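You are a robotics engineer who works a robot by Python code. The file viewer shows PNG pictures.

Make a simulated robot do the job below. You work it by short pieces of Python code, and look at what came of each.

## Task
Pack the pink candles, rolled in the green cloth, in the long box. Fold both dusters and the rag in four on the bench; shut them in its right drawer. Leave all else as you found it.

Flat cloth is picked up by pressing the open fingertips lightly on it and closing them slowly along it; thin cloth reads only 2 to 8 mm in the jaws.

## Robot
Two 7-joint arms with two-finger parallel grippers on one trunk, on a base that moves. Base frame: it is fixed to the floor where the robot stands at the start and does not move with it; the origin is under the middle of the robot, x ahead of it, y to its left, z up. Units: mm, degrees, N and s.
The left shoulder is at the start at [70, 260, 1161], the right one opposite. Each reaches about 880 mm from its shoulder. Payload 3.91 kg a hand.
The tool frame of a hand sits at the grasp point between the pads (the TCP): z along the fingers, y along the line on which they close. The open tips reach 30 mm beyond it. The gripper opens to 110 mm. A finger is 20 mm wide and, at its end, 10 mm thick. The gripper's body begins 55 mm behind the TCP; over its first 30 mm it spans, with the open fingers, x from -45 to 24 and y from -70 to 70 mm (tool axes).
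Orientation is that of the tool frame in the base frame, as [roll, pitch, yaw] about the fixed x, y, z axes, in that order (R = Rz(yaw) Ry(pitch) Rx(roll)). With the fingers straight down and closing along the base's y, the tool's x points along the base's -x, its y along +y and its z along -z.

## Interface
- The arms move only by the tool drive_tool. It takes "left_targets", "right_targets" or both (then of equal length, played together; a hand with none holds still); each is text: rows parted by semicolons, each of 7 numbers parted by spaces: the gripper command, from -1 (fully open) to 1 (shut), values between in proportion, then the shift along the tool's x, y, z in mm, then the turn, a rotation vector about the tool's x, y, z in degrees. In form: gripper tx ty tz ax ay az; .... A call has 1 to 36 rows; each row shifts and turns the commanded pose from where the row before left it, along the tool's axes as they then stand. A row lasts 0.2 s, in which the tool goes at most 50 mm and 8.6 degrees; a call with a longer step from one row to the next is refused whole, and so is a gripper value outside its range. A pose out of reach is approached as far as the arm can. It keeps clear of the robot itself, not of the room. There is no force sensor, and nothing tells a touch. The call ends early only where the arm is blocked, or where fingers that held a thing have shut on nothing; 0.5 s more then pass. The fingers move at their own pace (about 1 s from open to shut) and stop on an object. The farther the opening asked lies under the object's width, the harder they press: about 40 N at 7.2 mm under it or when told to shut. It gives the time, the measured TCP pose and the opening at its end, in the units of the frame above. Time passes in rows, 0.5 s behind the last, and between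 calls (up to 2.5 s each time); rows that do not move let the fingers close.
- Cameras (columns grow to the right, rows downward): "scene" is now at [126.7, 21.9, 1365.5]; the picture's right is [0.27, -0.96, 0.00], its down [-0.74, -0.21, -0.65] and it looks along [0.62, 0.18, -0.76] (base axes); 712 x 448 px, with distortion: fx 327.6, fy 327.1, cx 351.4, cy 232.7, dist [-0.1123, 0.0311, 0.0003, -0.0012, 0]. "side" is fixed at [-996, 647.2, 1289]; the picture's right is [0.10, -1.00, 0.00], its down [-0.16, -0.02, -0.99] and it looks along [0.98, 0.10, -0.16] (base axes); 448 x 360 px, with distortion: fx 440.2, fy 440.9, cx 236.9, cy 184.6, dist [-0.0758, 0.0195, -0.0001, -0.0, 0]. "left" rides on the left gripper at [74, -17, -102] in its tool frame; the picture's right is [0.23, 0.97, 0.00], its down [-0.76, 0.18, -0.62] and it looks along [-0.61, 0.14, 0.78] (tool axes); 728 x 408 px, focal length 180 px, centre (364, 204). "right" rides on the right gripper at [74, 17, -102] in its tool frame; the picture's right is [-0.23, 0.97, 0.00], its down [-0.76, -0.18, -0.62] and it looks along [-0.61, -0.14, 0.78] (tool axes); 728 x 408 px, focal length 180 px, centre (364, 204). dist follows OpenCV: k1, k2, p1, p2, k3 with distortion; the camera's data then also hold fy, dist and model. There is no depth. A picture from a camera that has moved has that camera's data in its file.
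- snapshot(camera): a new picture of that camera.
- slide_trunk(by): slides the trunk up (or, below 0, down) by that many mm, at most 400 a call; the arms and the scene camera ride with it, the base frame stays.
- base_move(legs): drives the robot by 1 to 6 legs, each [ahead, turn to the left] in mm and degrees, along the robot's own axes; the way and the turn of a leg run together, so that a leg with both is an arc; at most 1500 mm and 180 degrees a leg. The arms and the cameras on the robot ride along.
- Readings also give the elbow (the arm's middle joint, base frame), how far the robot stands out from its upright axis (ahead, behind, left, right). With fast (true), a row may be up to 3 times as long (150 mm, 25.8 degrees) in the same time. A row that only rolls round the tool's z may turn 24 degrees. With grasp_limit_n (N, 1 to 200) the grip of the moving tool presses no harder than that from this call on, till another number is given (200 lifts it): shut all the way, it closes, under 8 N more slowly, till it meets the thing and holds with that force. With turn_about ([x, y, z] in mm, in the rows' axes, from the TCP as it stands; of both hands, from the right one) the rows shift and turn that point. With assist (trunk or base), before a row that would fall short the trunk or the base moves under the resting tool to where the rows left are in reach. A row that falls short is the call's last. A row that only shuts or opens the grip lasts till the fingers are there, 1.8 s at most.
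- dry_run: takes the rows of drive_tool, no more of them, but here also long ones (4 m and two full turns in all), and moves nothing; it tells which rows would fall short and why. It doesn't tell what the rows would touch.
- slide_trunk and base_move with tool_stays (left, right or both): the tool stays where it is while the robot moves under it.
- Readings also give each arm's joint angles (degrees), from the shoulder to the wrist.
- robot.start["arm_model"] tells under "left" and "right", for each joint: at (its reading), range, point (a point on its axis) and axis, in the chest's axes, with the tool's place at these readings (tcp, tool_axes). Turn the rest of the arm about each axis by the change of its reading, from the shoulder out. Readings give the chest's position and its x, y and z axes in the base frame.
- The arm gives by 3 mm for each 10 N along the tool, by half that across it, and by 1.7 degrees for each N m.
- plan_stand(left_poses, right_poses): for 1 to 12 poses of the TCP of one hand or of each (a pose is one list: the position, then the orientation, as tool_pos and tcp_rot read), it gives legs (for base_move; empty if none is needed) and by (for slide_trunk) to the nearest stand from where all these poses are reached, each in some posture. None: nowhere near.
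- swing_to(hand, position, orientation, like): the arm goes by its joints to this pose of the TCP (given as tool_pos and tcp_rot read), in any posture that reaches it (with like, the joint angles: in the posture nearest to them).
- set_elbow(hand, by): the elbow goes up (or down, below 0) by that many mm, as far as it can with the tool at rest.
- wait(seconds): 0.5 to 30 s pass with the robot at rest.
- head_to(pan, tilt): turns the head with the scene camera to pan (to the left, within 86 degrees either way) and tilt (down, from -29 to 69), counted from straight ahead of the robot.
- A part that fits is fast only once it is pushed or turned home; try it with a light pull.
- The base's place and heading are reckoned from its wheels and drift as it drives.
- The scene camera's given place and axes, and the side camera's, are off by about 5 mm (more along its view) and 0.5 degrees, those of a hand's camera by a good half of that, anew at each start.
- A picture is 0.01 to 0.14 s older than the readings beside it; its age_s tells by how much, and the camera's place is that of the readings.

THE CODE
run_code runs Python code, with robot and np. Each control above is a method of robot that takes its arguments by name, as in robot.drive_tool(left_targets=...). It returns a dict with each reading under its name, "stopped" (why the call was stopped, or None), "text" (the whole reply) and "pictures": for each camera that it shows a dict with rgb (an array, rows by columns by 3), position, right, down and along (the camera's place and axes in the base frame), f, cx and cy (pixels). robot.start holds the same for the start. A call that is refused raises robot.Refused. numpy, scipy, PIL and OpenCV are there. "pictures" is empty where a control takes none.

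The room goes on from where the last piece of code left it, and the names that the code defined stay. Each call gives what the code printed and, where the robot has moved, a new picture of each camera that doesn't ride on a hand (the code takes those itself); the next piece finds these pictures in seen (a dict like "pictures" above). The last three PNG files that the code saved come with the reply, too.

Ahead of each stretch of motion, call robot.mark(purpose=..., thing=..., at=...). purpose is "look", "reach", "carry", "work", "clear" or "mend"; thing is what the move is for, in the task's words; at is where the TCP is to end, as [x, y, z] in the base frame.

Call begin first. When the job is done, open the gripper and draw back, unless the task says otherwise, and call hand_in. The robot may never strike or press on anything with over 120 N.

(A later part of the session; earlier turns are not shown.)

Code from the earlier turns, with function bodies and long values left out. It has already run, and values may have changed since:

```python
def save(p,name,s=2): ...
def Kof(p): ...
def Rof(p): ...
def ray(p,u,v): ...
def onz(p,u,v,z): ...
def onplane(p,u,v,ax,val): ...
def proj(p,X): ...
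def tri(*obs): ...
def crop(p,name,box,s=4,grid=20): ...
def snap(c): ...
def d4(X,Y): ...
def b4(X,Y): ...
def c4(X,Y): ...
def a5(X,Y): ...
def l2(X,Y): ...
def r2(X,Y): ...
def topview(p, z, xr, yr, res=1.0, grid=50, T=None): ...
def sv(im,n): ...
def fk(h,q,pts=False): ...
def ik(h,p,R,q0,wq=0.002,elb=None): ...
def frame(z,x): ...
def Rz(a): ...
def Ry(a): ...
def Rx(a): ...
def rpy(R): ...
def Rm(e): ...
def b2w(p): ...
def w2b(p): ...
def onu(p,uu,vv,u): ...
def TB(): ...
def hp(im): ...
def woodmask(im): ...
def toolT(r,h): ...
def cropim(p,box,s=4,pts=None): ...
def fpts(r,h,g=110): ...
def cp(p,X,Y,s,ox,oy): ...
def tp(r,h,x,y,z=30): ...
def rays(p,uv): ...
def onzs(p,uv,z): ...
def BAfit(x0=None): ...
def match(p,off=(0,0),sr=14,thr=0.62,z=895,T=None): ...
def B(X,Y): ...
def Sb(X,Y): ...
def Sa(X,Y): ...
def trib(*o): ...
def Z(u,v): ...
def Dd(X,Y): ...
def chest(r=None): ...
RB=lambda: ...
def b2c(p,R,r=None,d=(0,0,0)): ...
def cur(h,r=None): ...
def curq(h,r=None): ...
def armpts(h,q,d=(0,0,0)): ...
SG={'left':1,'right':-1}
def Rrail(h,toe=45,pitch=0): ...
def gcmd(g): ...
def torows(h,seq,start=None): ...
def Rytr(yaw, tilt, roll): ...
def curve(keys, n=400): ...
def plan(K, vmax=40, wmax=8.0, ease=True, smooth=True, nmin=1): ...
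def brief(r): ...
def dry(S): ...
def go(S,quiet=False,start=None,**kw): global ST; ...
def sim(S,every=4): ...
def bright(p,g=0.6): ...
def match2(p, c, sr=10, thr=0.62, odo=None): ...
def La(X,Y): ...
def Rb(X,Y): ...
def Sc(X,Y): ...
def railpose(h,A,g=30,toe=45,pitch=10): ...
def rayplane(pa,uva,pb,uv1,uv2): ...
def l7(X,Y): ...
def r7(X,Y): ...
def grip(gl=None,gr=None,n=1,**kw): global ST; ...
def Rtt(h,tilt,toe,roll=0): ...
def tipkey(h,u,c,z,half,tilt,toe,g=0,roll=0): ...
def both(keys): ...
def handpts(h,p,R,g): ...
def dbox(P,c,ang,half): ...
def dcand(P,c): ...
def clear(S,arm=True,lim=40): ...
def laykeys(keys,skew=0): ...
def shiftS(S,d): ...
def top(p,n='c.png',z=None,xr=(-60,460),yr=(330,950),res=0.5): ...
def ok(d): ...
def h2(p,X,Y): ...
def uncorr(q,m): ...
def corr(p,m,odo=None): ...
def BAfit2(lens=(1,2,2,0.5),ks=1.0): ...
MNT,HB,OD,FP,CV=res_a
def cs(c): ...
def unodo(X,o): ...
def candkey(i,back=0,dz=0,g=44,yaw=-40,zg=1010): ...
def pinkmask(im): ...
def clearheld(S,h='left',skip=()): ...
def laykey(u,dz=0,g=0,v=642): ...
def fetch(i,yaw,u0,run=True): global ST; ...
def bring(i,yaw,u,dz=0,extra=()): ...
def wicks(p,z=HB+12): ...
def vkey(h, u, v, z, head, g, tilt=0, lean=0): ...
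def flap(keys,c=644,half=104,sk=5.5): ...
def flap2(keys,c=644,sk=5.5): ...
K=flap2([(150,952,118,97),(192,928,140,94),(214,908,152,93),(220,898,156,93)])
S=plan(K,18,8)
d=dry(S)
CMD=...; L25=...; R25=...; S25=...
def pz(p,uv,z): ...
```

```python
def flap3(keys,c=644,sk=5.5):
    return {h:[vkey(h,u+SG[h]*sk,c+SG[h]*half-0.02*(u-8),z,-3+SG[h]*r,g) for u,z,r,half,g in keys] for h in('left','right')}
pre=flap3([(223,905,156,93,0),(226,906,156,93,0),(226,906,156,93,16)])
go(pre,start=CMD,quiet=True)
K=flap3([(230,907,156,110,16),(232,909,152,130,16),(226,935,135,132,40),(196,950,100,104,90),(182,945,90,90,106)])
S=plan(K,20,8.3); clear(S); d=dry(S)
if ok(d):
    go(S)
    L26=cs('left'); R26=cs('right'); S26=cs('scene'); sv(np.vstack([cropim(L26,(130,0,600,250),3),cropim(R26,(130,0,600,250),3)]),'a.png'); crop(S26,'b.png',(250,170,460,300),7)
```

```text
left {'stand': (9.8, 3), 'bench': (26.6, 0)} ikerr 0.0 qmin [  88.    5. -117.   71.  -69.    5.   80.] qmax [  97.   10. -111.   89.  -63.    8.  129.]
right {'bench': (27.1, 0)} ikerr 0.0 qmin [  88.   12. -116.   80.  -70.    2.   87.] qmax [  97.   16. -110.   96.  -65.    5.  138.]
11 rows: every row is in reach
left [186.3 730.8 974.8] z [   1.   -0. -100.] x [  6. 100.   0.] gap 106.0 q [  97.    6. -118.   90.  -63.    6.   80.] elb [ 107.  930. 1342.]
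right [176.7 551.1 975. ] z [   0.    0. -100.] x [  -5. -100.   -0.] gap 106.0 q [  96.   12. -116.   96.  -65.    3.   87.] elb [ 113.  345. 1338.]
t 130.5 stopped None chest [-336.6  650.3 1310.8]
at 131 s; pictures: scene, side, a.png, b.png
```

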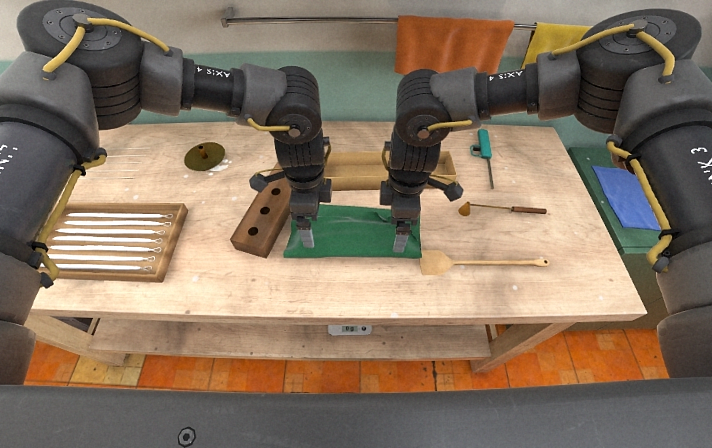

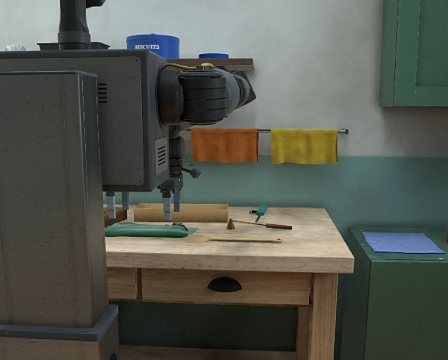

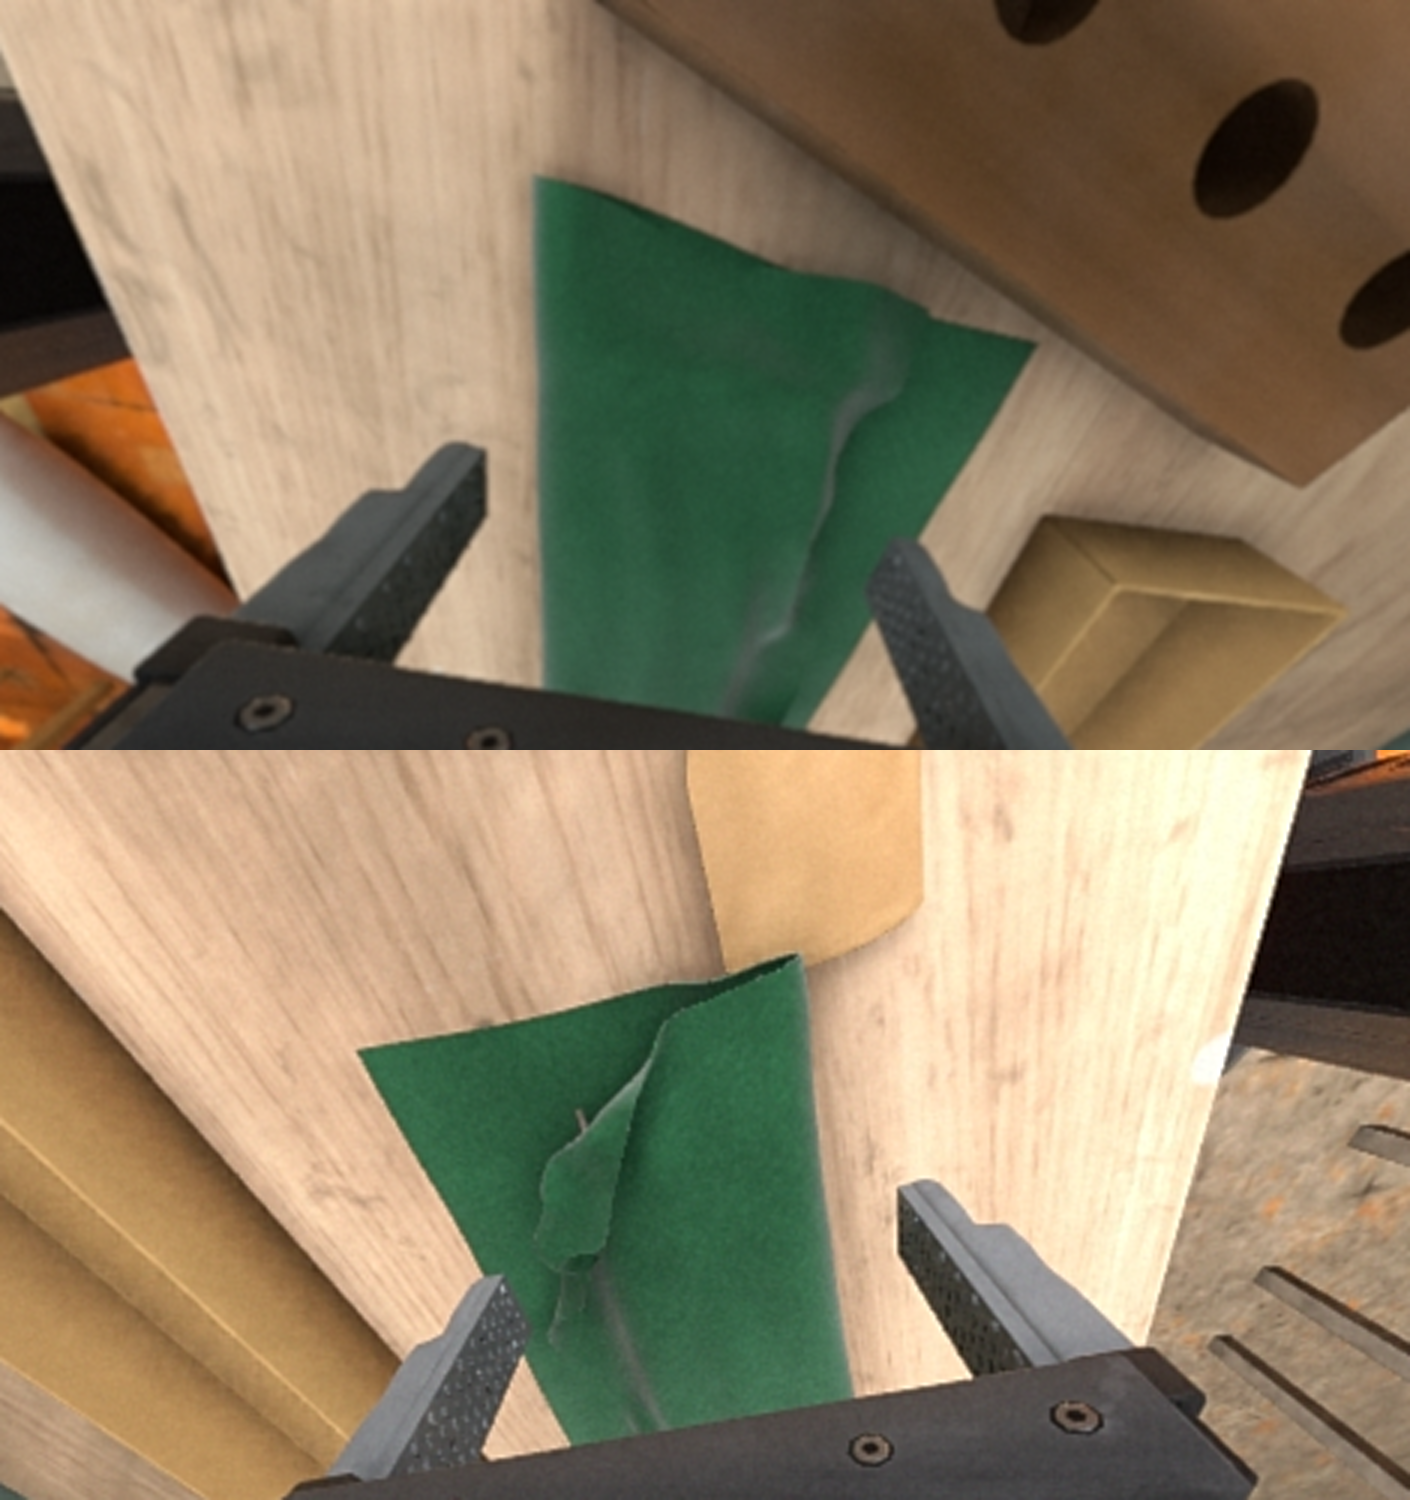

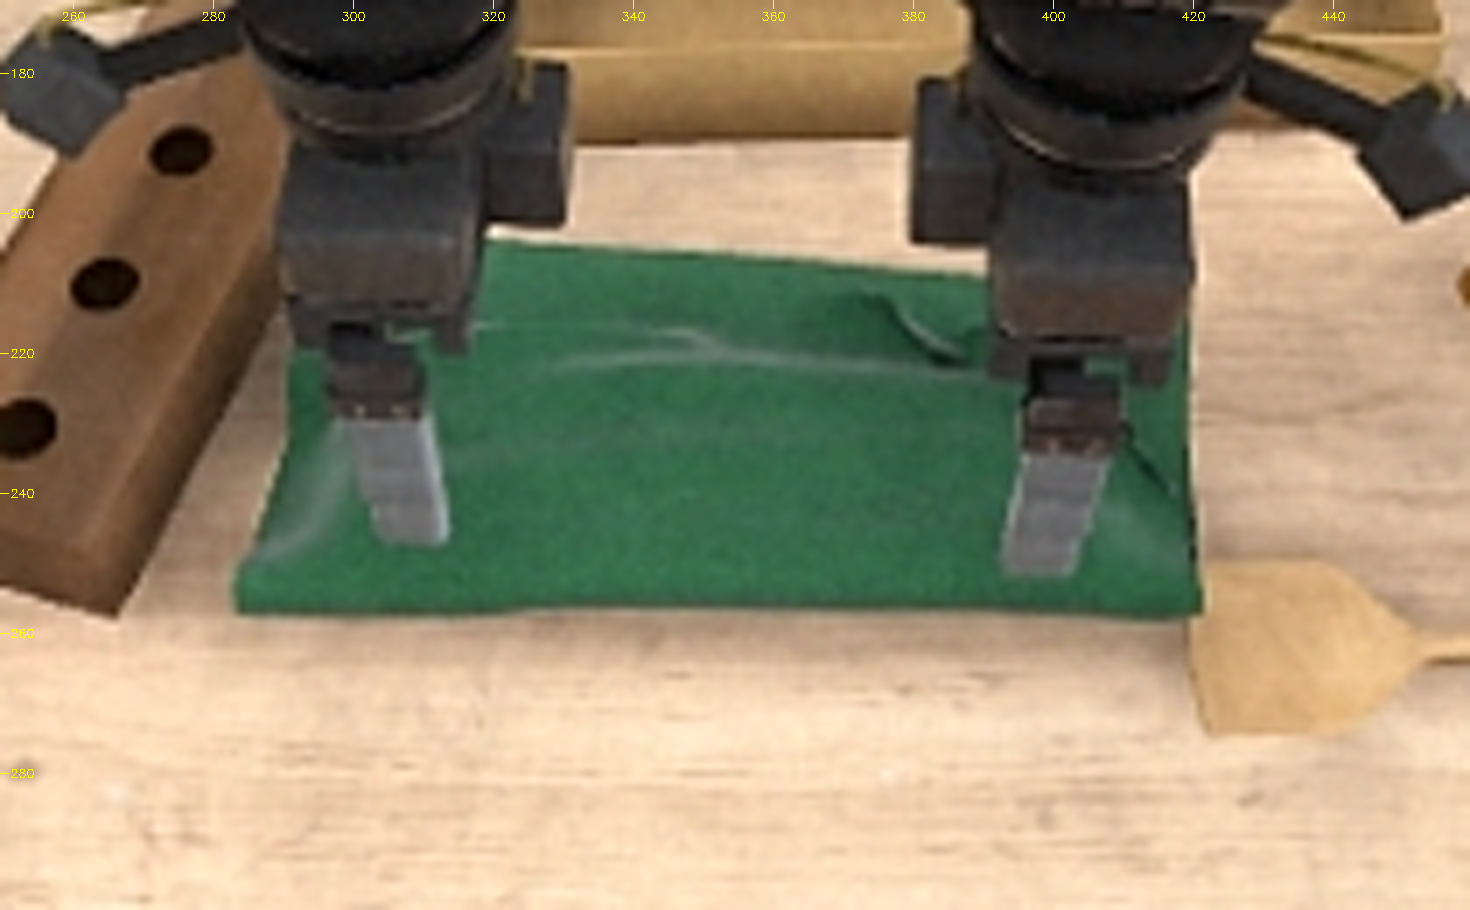

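```python
a=topview(L26,HB+12,(100,300),(680,820),0.25,20,TB()); b=topview(R26,HB+12,(100,300),(470,610),0.25,20,TB()); sv(np.hstack([a,b]),'c.png')
```

```text
at 131 s; pictures: c.png
```

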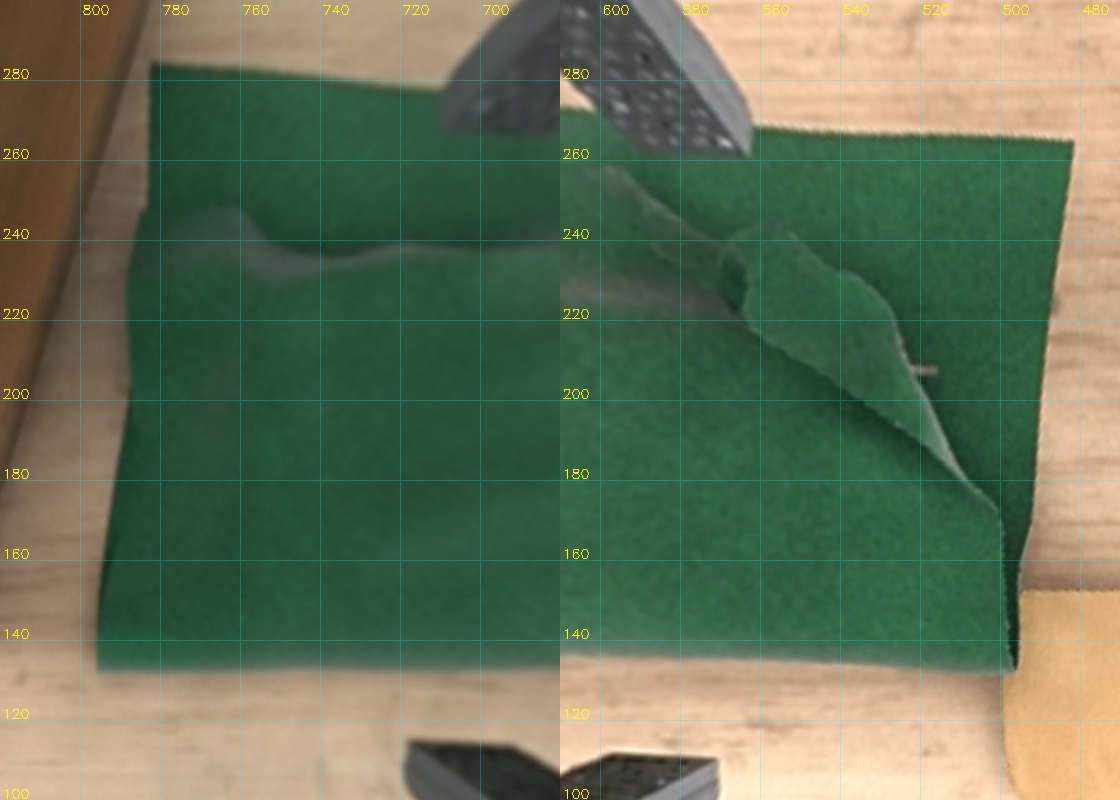

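```python
def rollkeys(keys,vl=732,vr=570,sk=0,yaw=-1.5):
    return {h:[vkey(h,u+SG[h]*sk,vl if h=='left' else vr,z,yaw+SG[h]*90,g,t) for u,z,g,t in keys] for h in('left','right')}
robot.mark(purpose='work',thing='the pink candles in the green cloth',at=b2w([160,732,915]).round().tolist())
S=rollkeys([(185,930,110,1),(186.5,912,110,2),(187,898,110,2),(187,888,110,2),(187,884.5,110,2)],sk=-1)
clear(S,arm=False); go(S,quiet=True); CMD={h:S[h][-1][:2] for h in S}
S=rollkeys([(132+g/2,884.5,g,2) for g in (104,98,92,86,80,74,68,62,56,50)])
go(S,start=CMD,grasp_limit_n=20); CMD={h:S[h][-1][:2] for h in S}
def look(tag,box=(250,170,460,300)):
    global Lk,Rk,Sk
    Lk=cs('left'); Rk=cs('right'); Sk=cs('scene'); sv(np.vstack([cropim(Lk,(130,0,600,250),3),cropim(Rk,(130,0,600,250),3)]),'a.png'); crop(Sk,'b.png',box,7)
look(0)
```

```text
left {'bench': (2.4, 4)} ikerr 0.0 
right {'bench': (2.4, 4)} ikerr 0.0 
left [156.3 731.7 914.5] z [   3.    0. -100.] x [  3. 100.   0.] gap 64.9 q [  90.    6. -119.   93.  -61.   -4.   84.] elb [ 108.  932. 1295.]
right [155.6 569.6 914.1] z [   3.   -0. -100.] x [  -3. -100.    0.] gap 65.3 q [  89.    9. -118.   95.  -62.   -5.   88.] elb [ 116.  367. 1293.]
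t 134.5 stopped None chest [-336.7  650.3 1312.5]
at 135 s; pictures: scene, side, a.png, b.png
```

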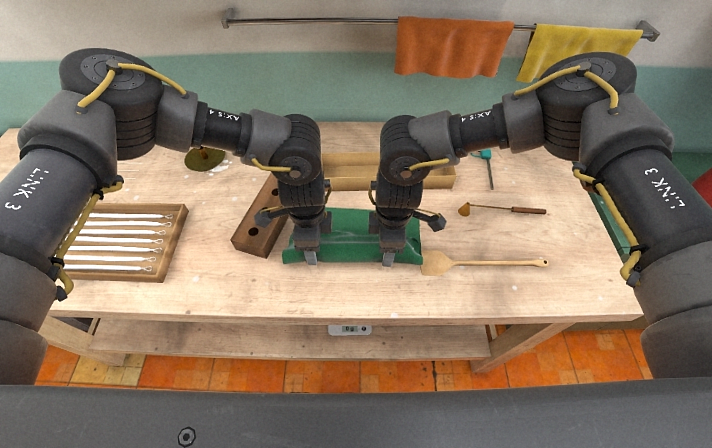

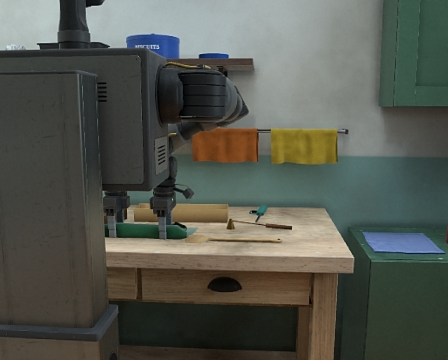

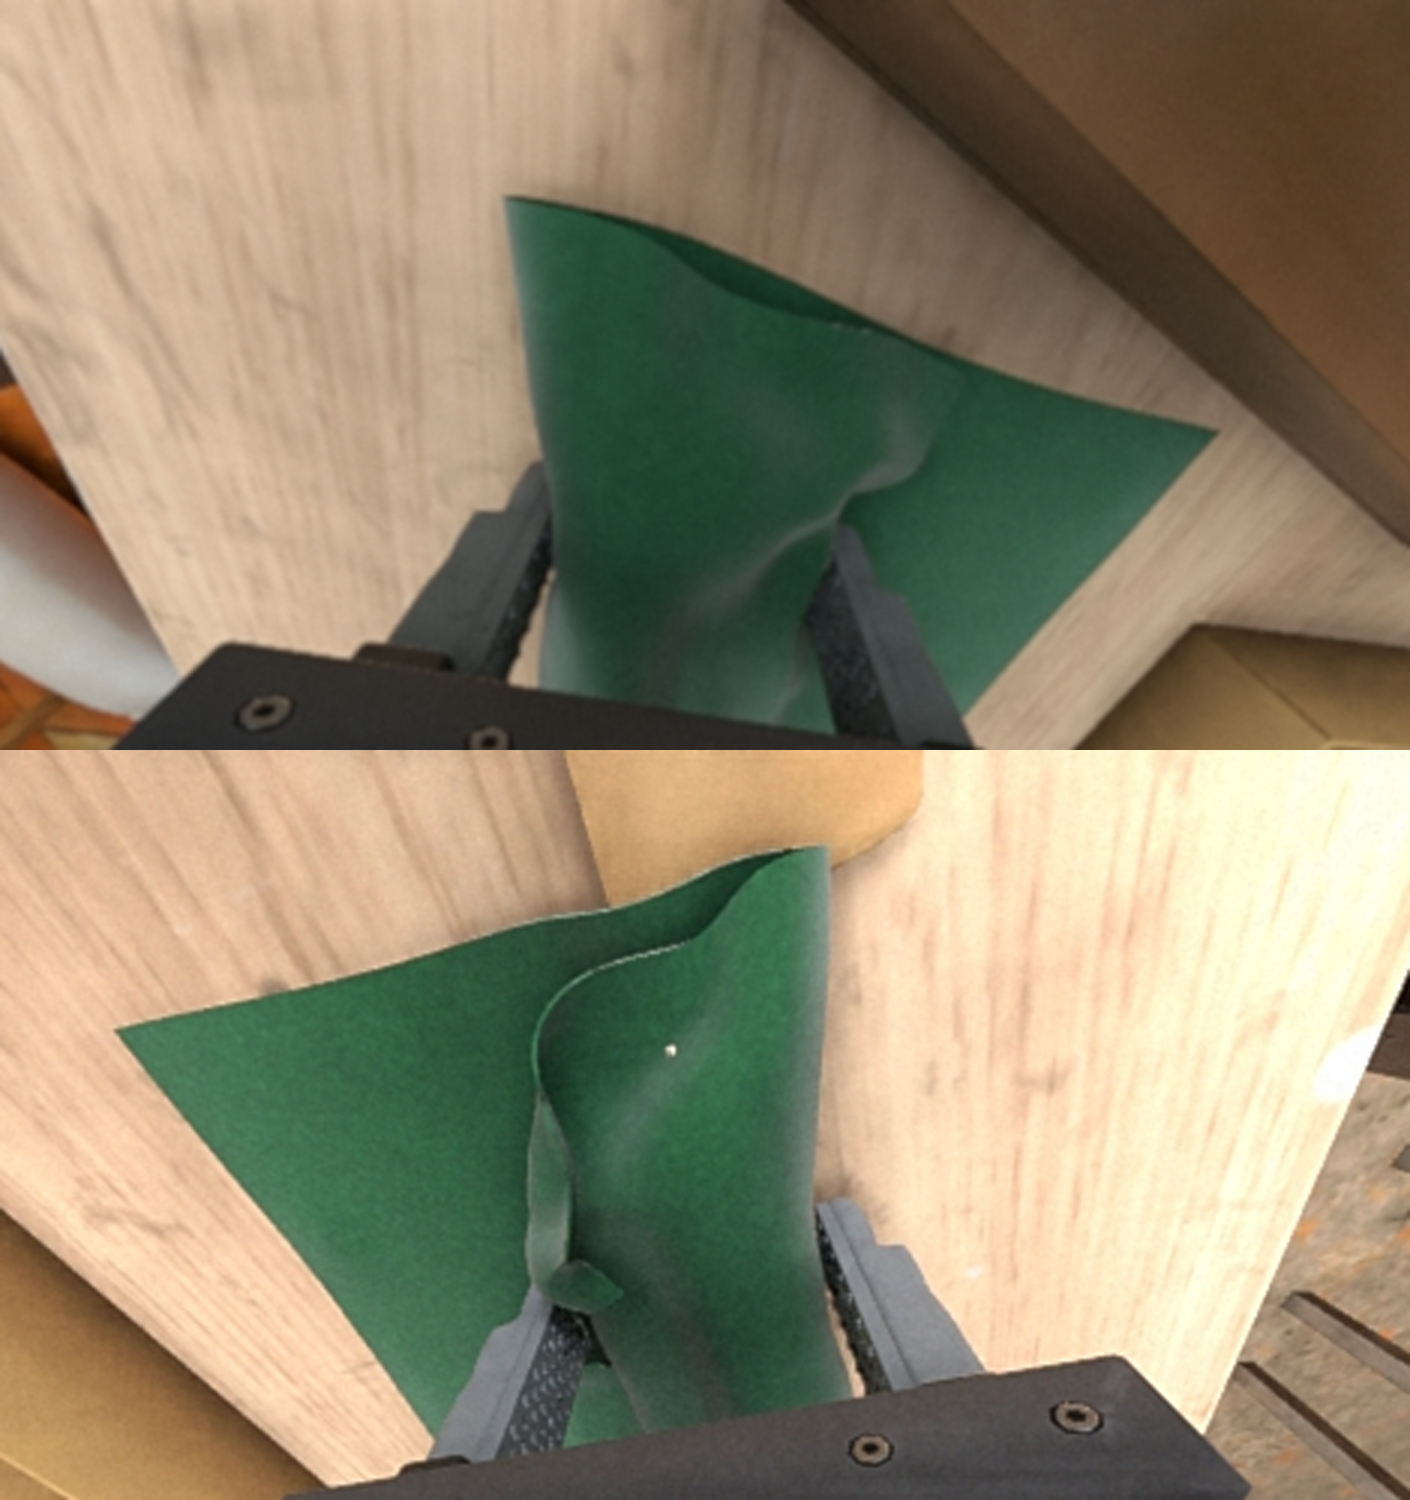

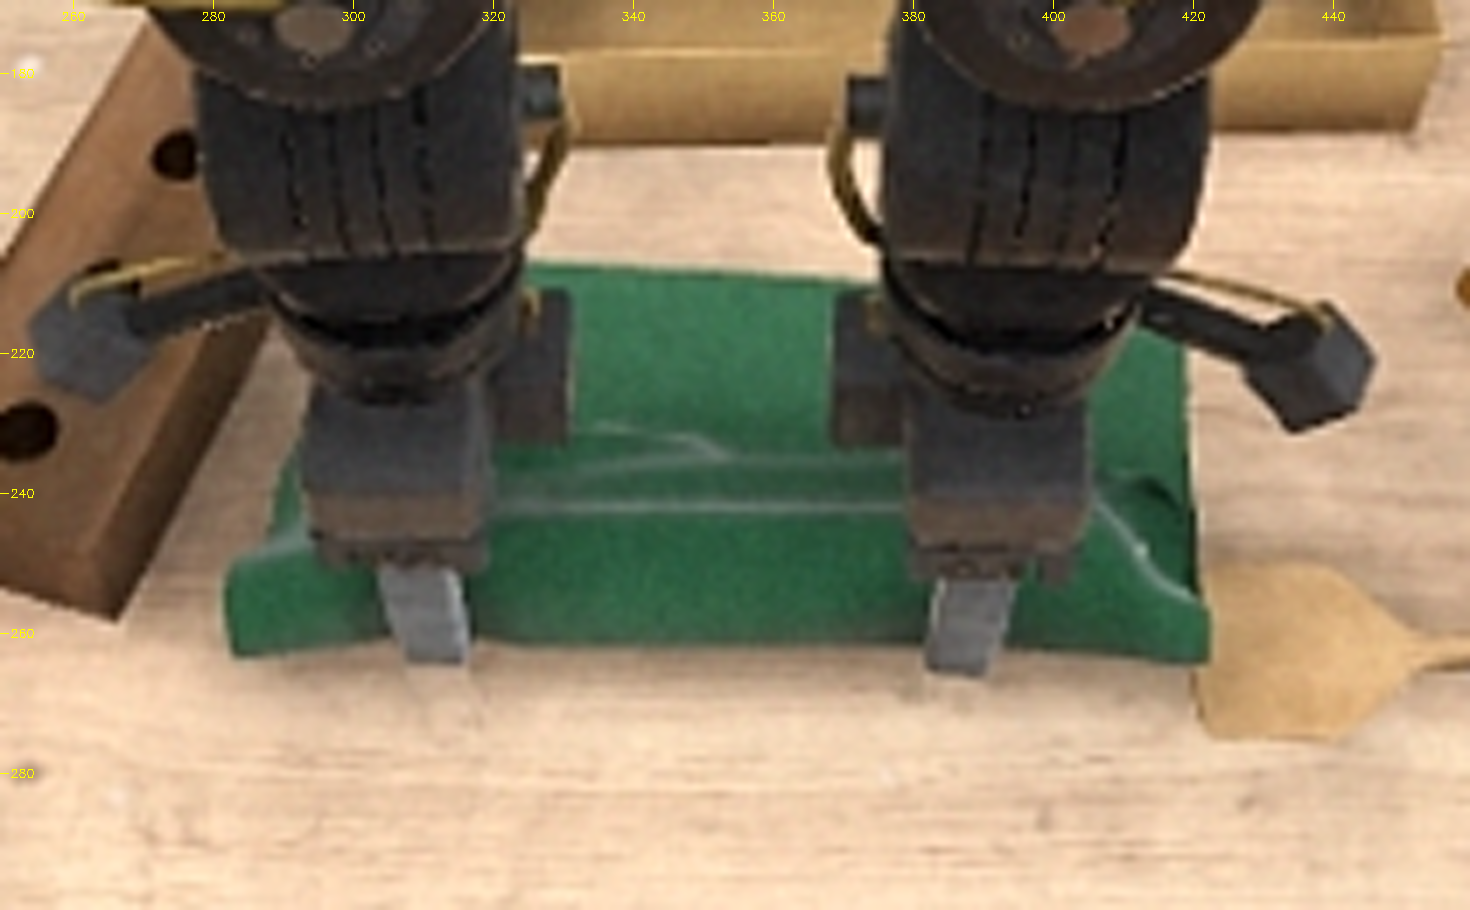

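```python
a=topview(bright(Lk,0.7),HB+3,(100,300),(680,820),0.25,20,TB()); b=topview(bright(Rk,0.7),HB+3,(100,300),(470,610),0.25,20,TB()); sv(np.hstack([a,b]),'c.png')
def onv(p,uv,v):
    o,w=ray(p,*uv); o=w2b(o); w=RB().T@w; return (o+w*(v-o[1])/w[1]).round(0)
print('wick poke',onv(Rk,cp(0,671,300,3,130,0),517))
crop(bright(Lk,0.6),'a.png',(280,40,560,250),6); crop(bright(Rk,0.6),'b.png',(160,10,460,250),6)
```

```text
wick poke [147. 517. 900.]
at 135 s; pictures: c.png, a.png, b.png
```

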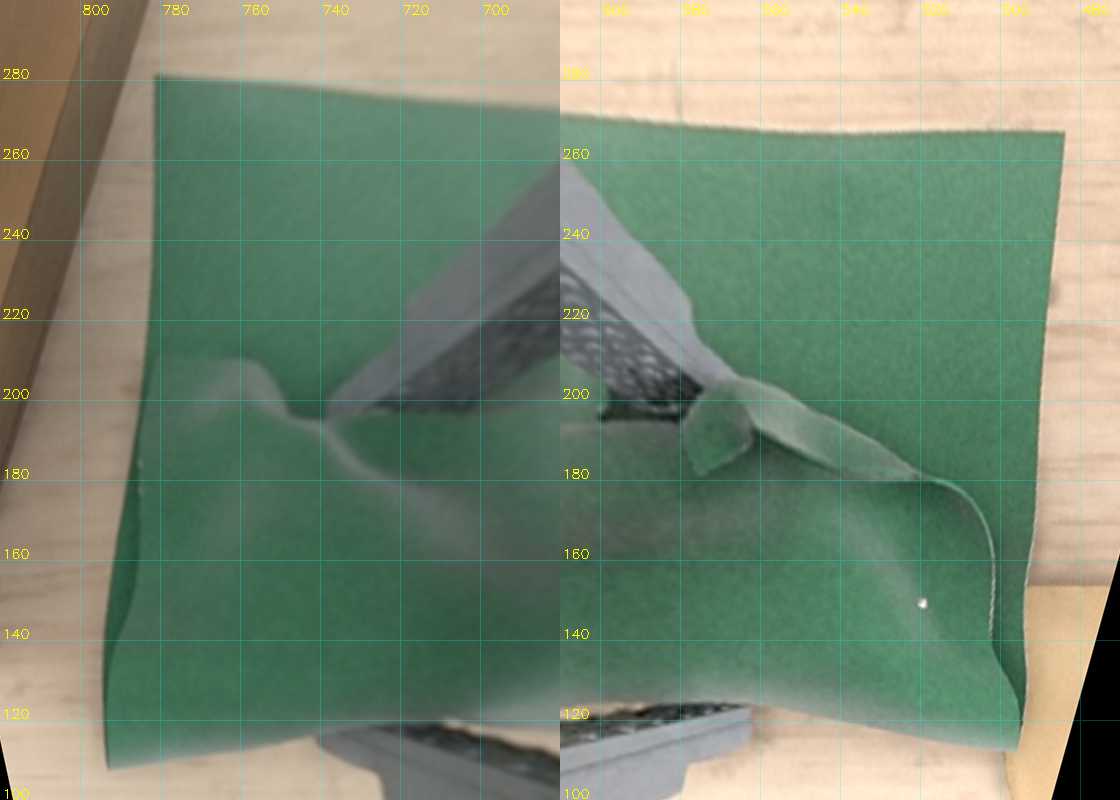

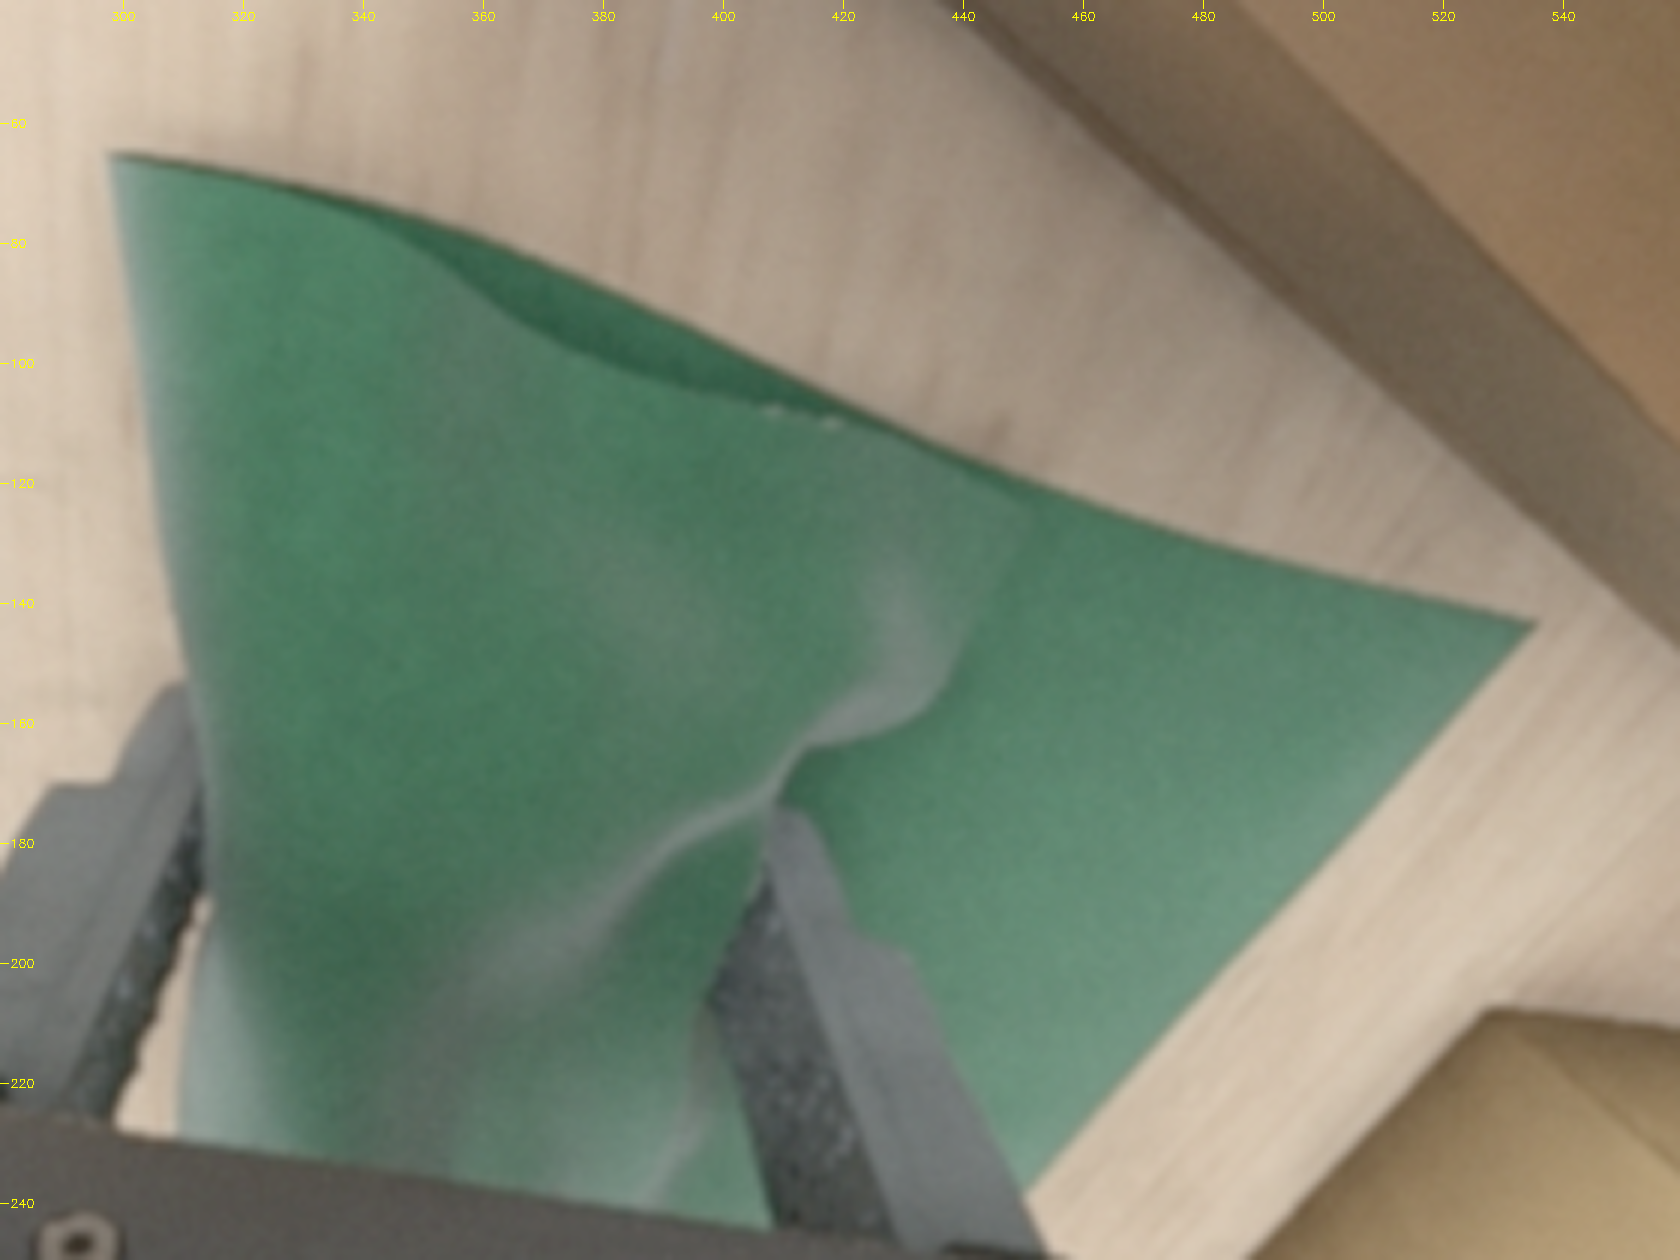

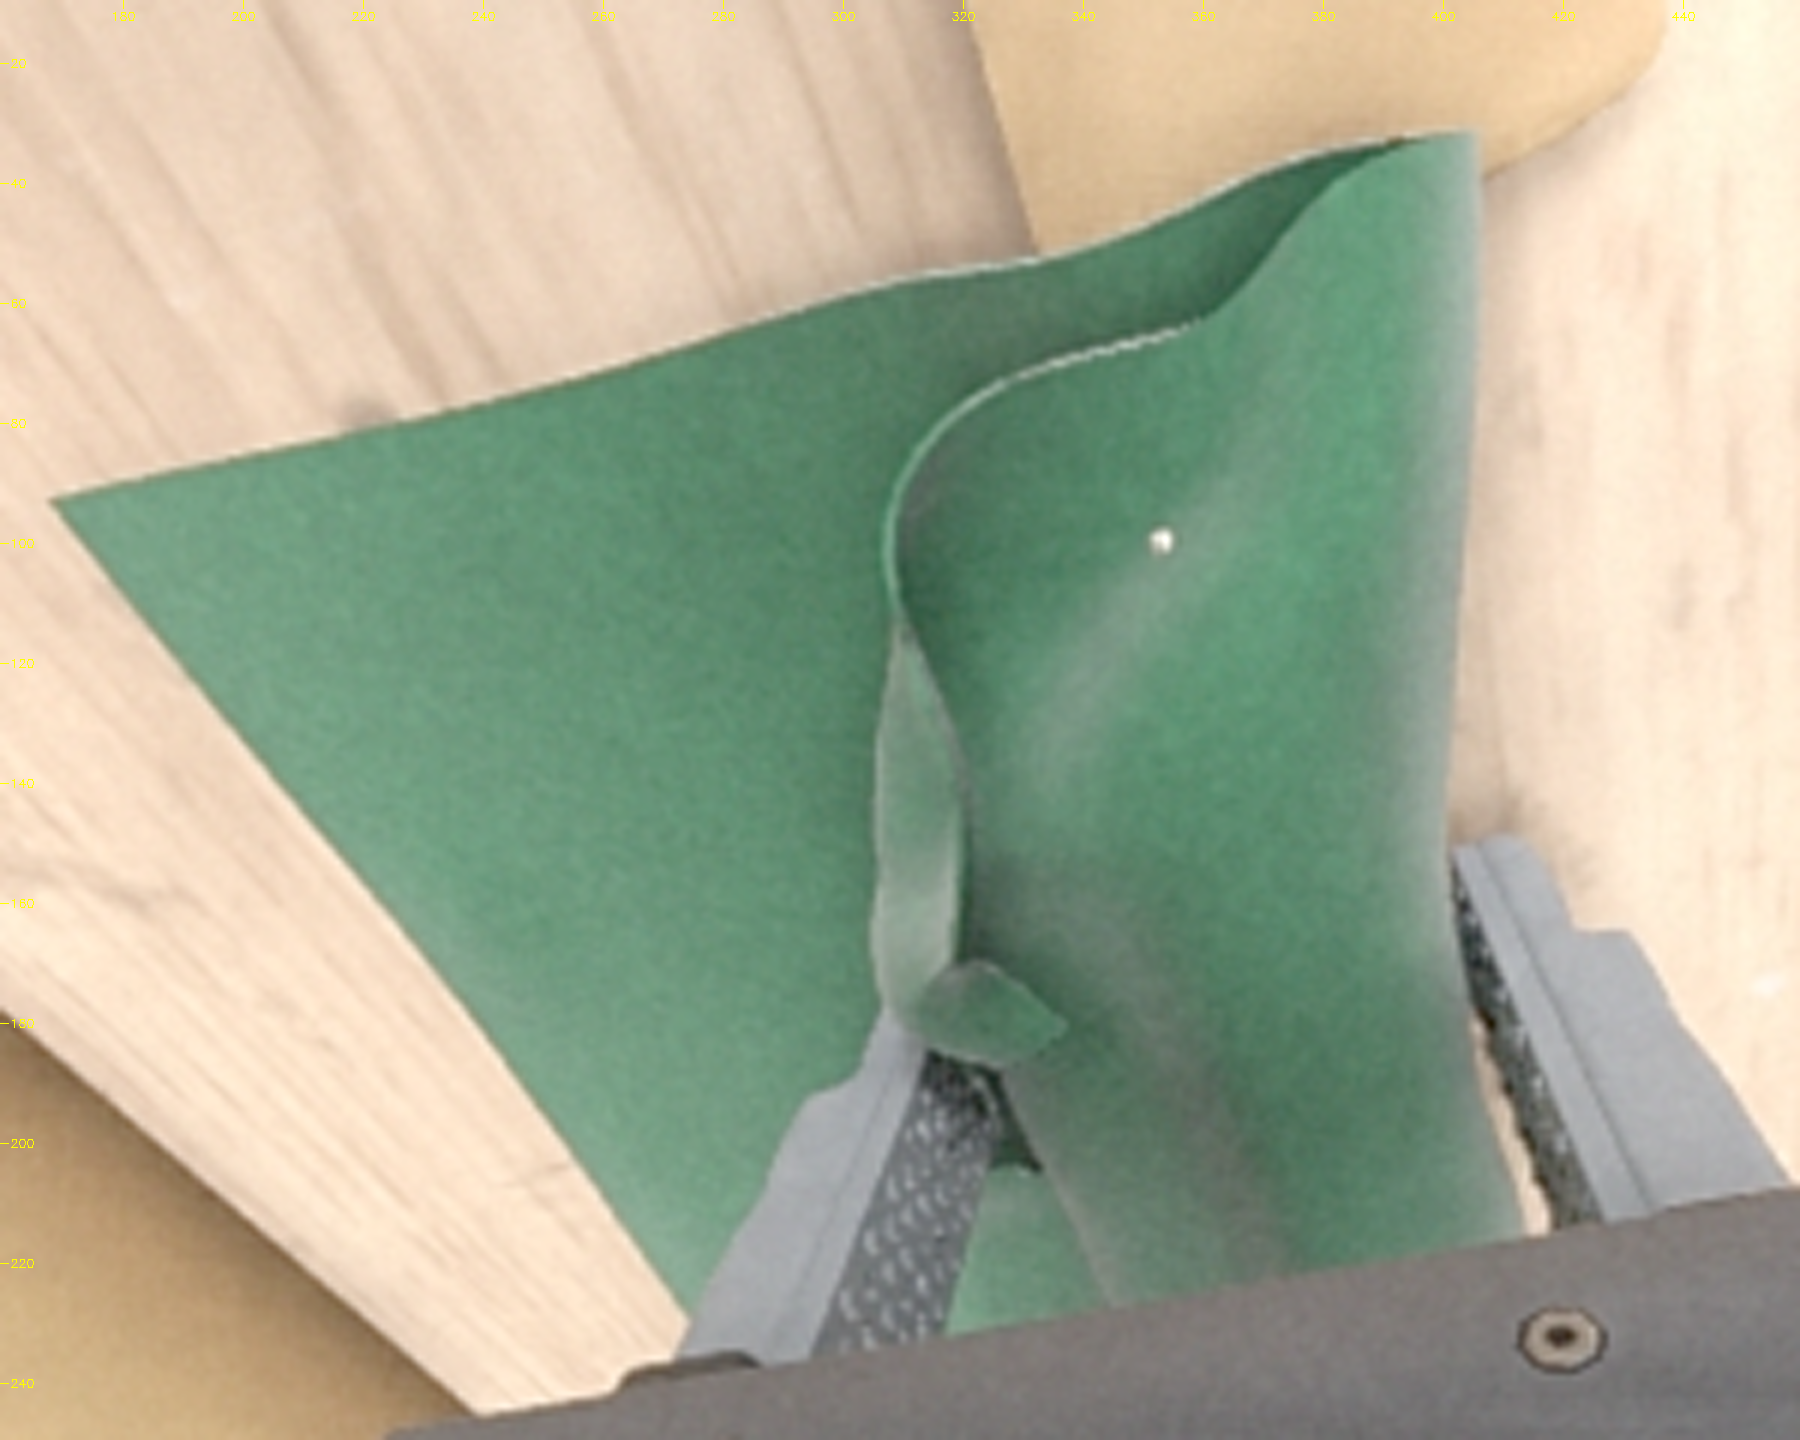

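```python
pre=rollkeys([(157,884.5,66,2),(153,884.5,76,2),(149,884.5,86,2),(146,885.5,96,2)])
go(pre,start=CMD,quiet=True,grasp_limit_n=200); CMD={h:pre[h][-1][:2] for h in pre}
K=rollkeys([(147,905,96,2),(156,928,90,1),(215,935,50,0),(258,915,30,0),(260.5,897,28,0)],vl=730,vr=560,sk=0)
for h,du in (('left',0),('right',-9)): K[h]=[(p+[du*(i>=3),0,0],R,g) for i,(p,R,g) in enumerate(K[h])]
S=plan(K,22,8); clear(S); d=dry(S)
if ok(d): go(S); look(0); sv(np.hstack([topview(bright(Lk,0.7),HB+2,(100,320),(660,820),0.25,20,TB()),topview(bright(Rk,0.7),HB+2,(100,320),(470,630),0.25,20,TB())]),'c.png')
```

```text
left {'box': (39.6, 9), 'bench': (12.4, 0)} ikerr 0.0 qmin [  90.   -1. -123.   62.  -64.   -4.   65.] qmax [  95.    7. -116.   97.  -60.   15.   87.]
right {'bench': (12.2, 0)} ikerr 0.0 qmin [  90.    4. -121.   69.  -65.   -6.   70.] qmax [  95.   11. -116.  100.  -61.   11.   91.]
10 rows: every row is in reach
left [260.8 729.7 927.3] z [  -0.    0. -100.] x [  3. 100.  -0.] gap 29.0 q [  89.   -1. -123.   61.  -60.   14.   64.] elb [ 107.  882. 1296.]
right [251.  559.7 927.3] z [   0.    0. -100.] x [  -3. -100.   -0.] gap 28.4 q [  90.    4. -120.   69.  -61.   10.   70.] elb [ 116.  394. 1299.]
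t 138.7 stopped None chest [-336.8  650.2 1316.8]
at 139 s; pictures: scene, side, a.png, b.png, c.png
```

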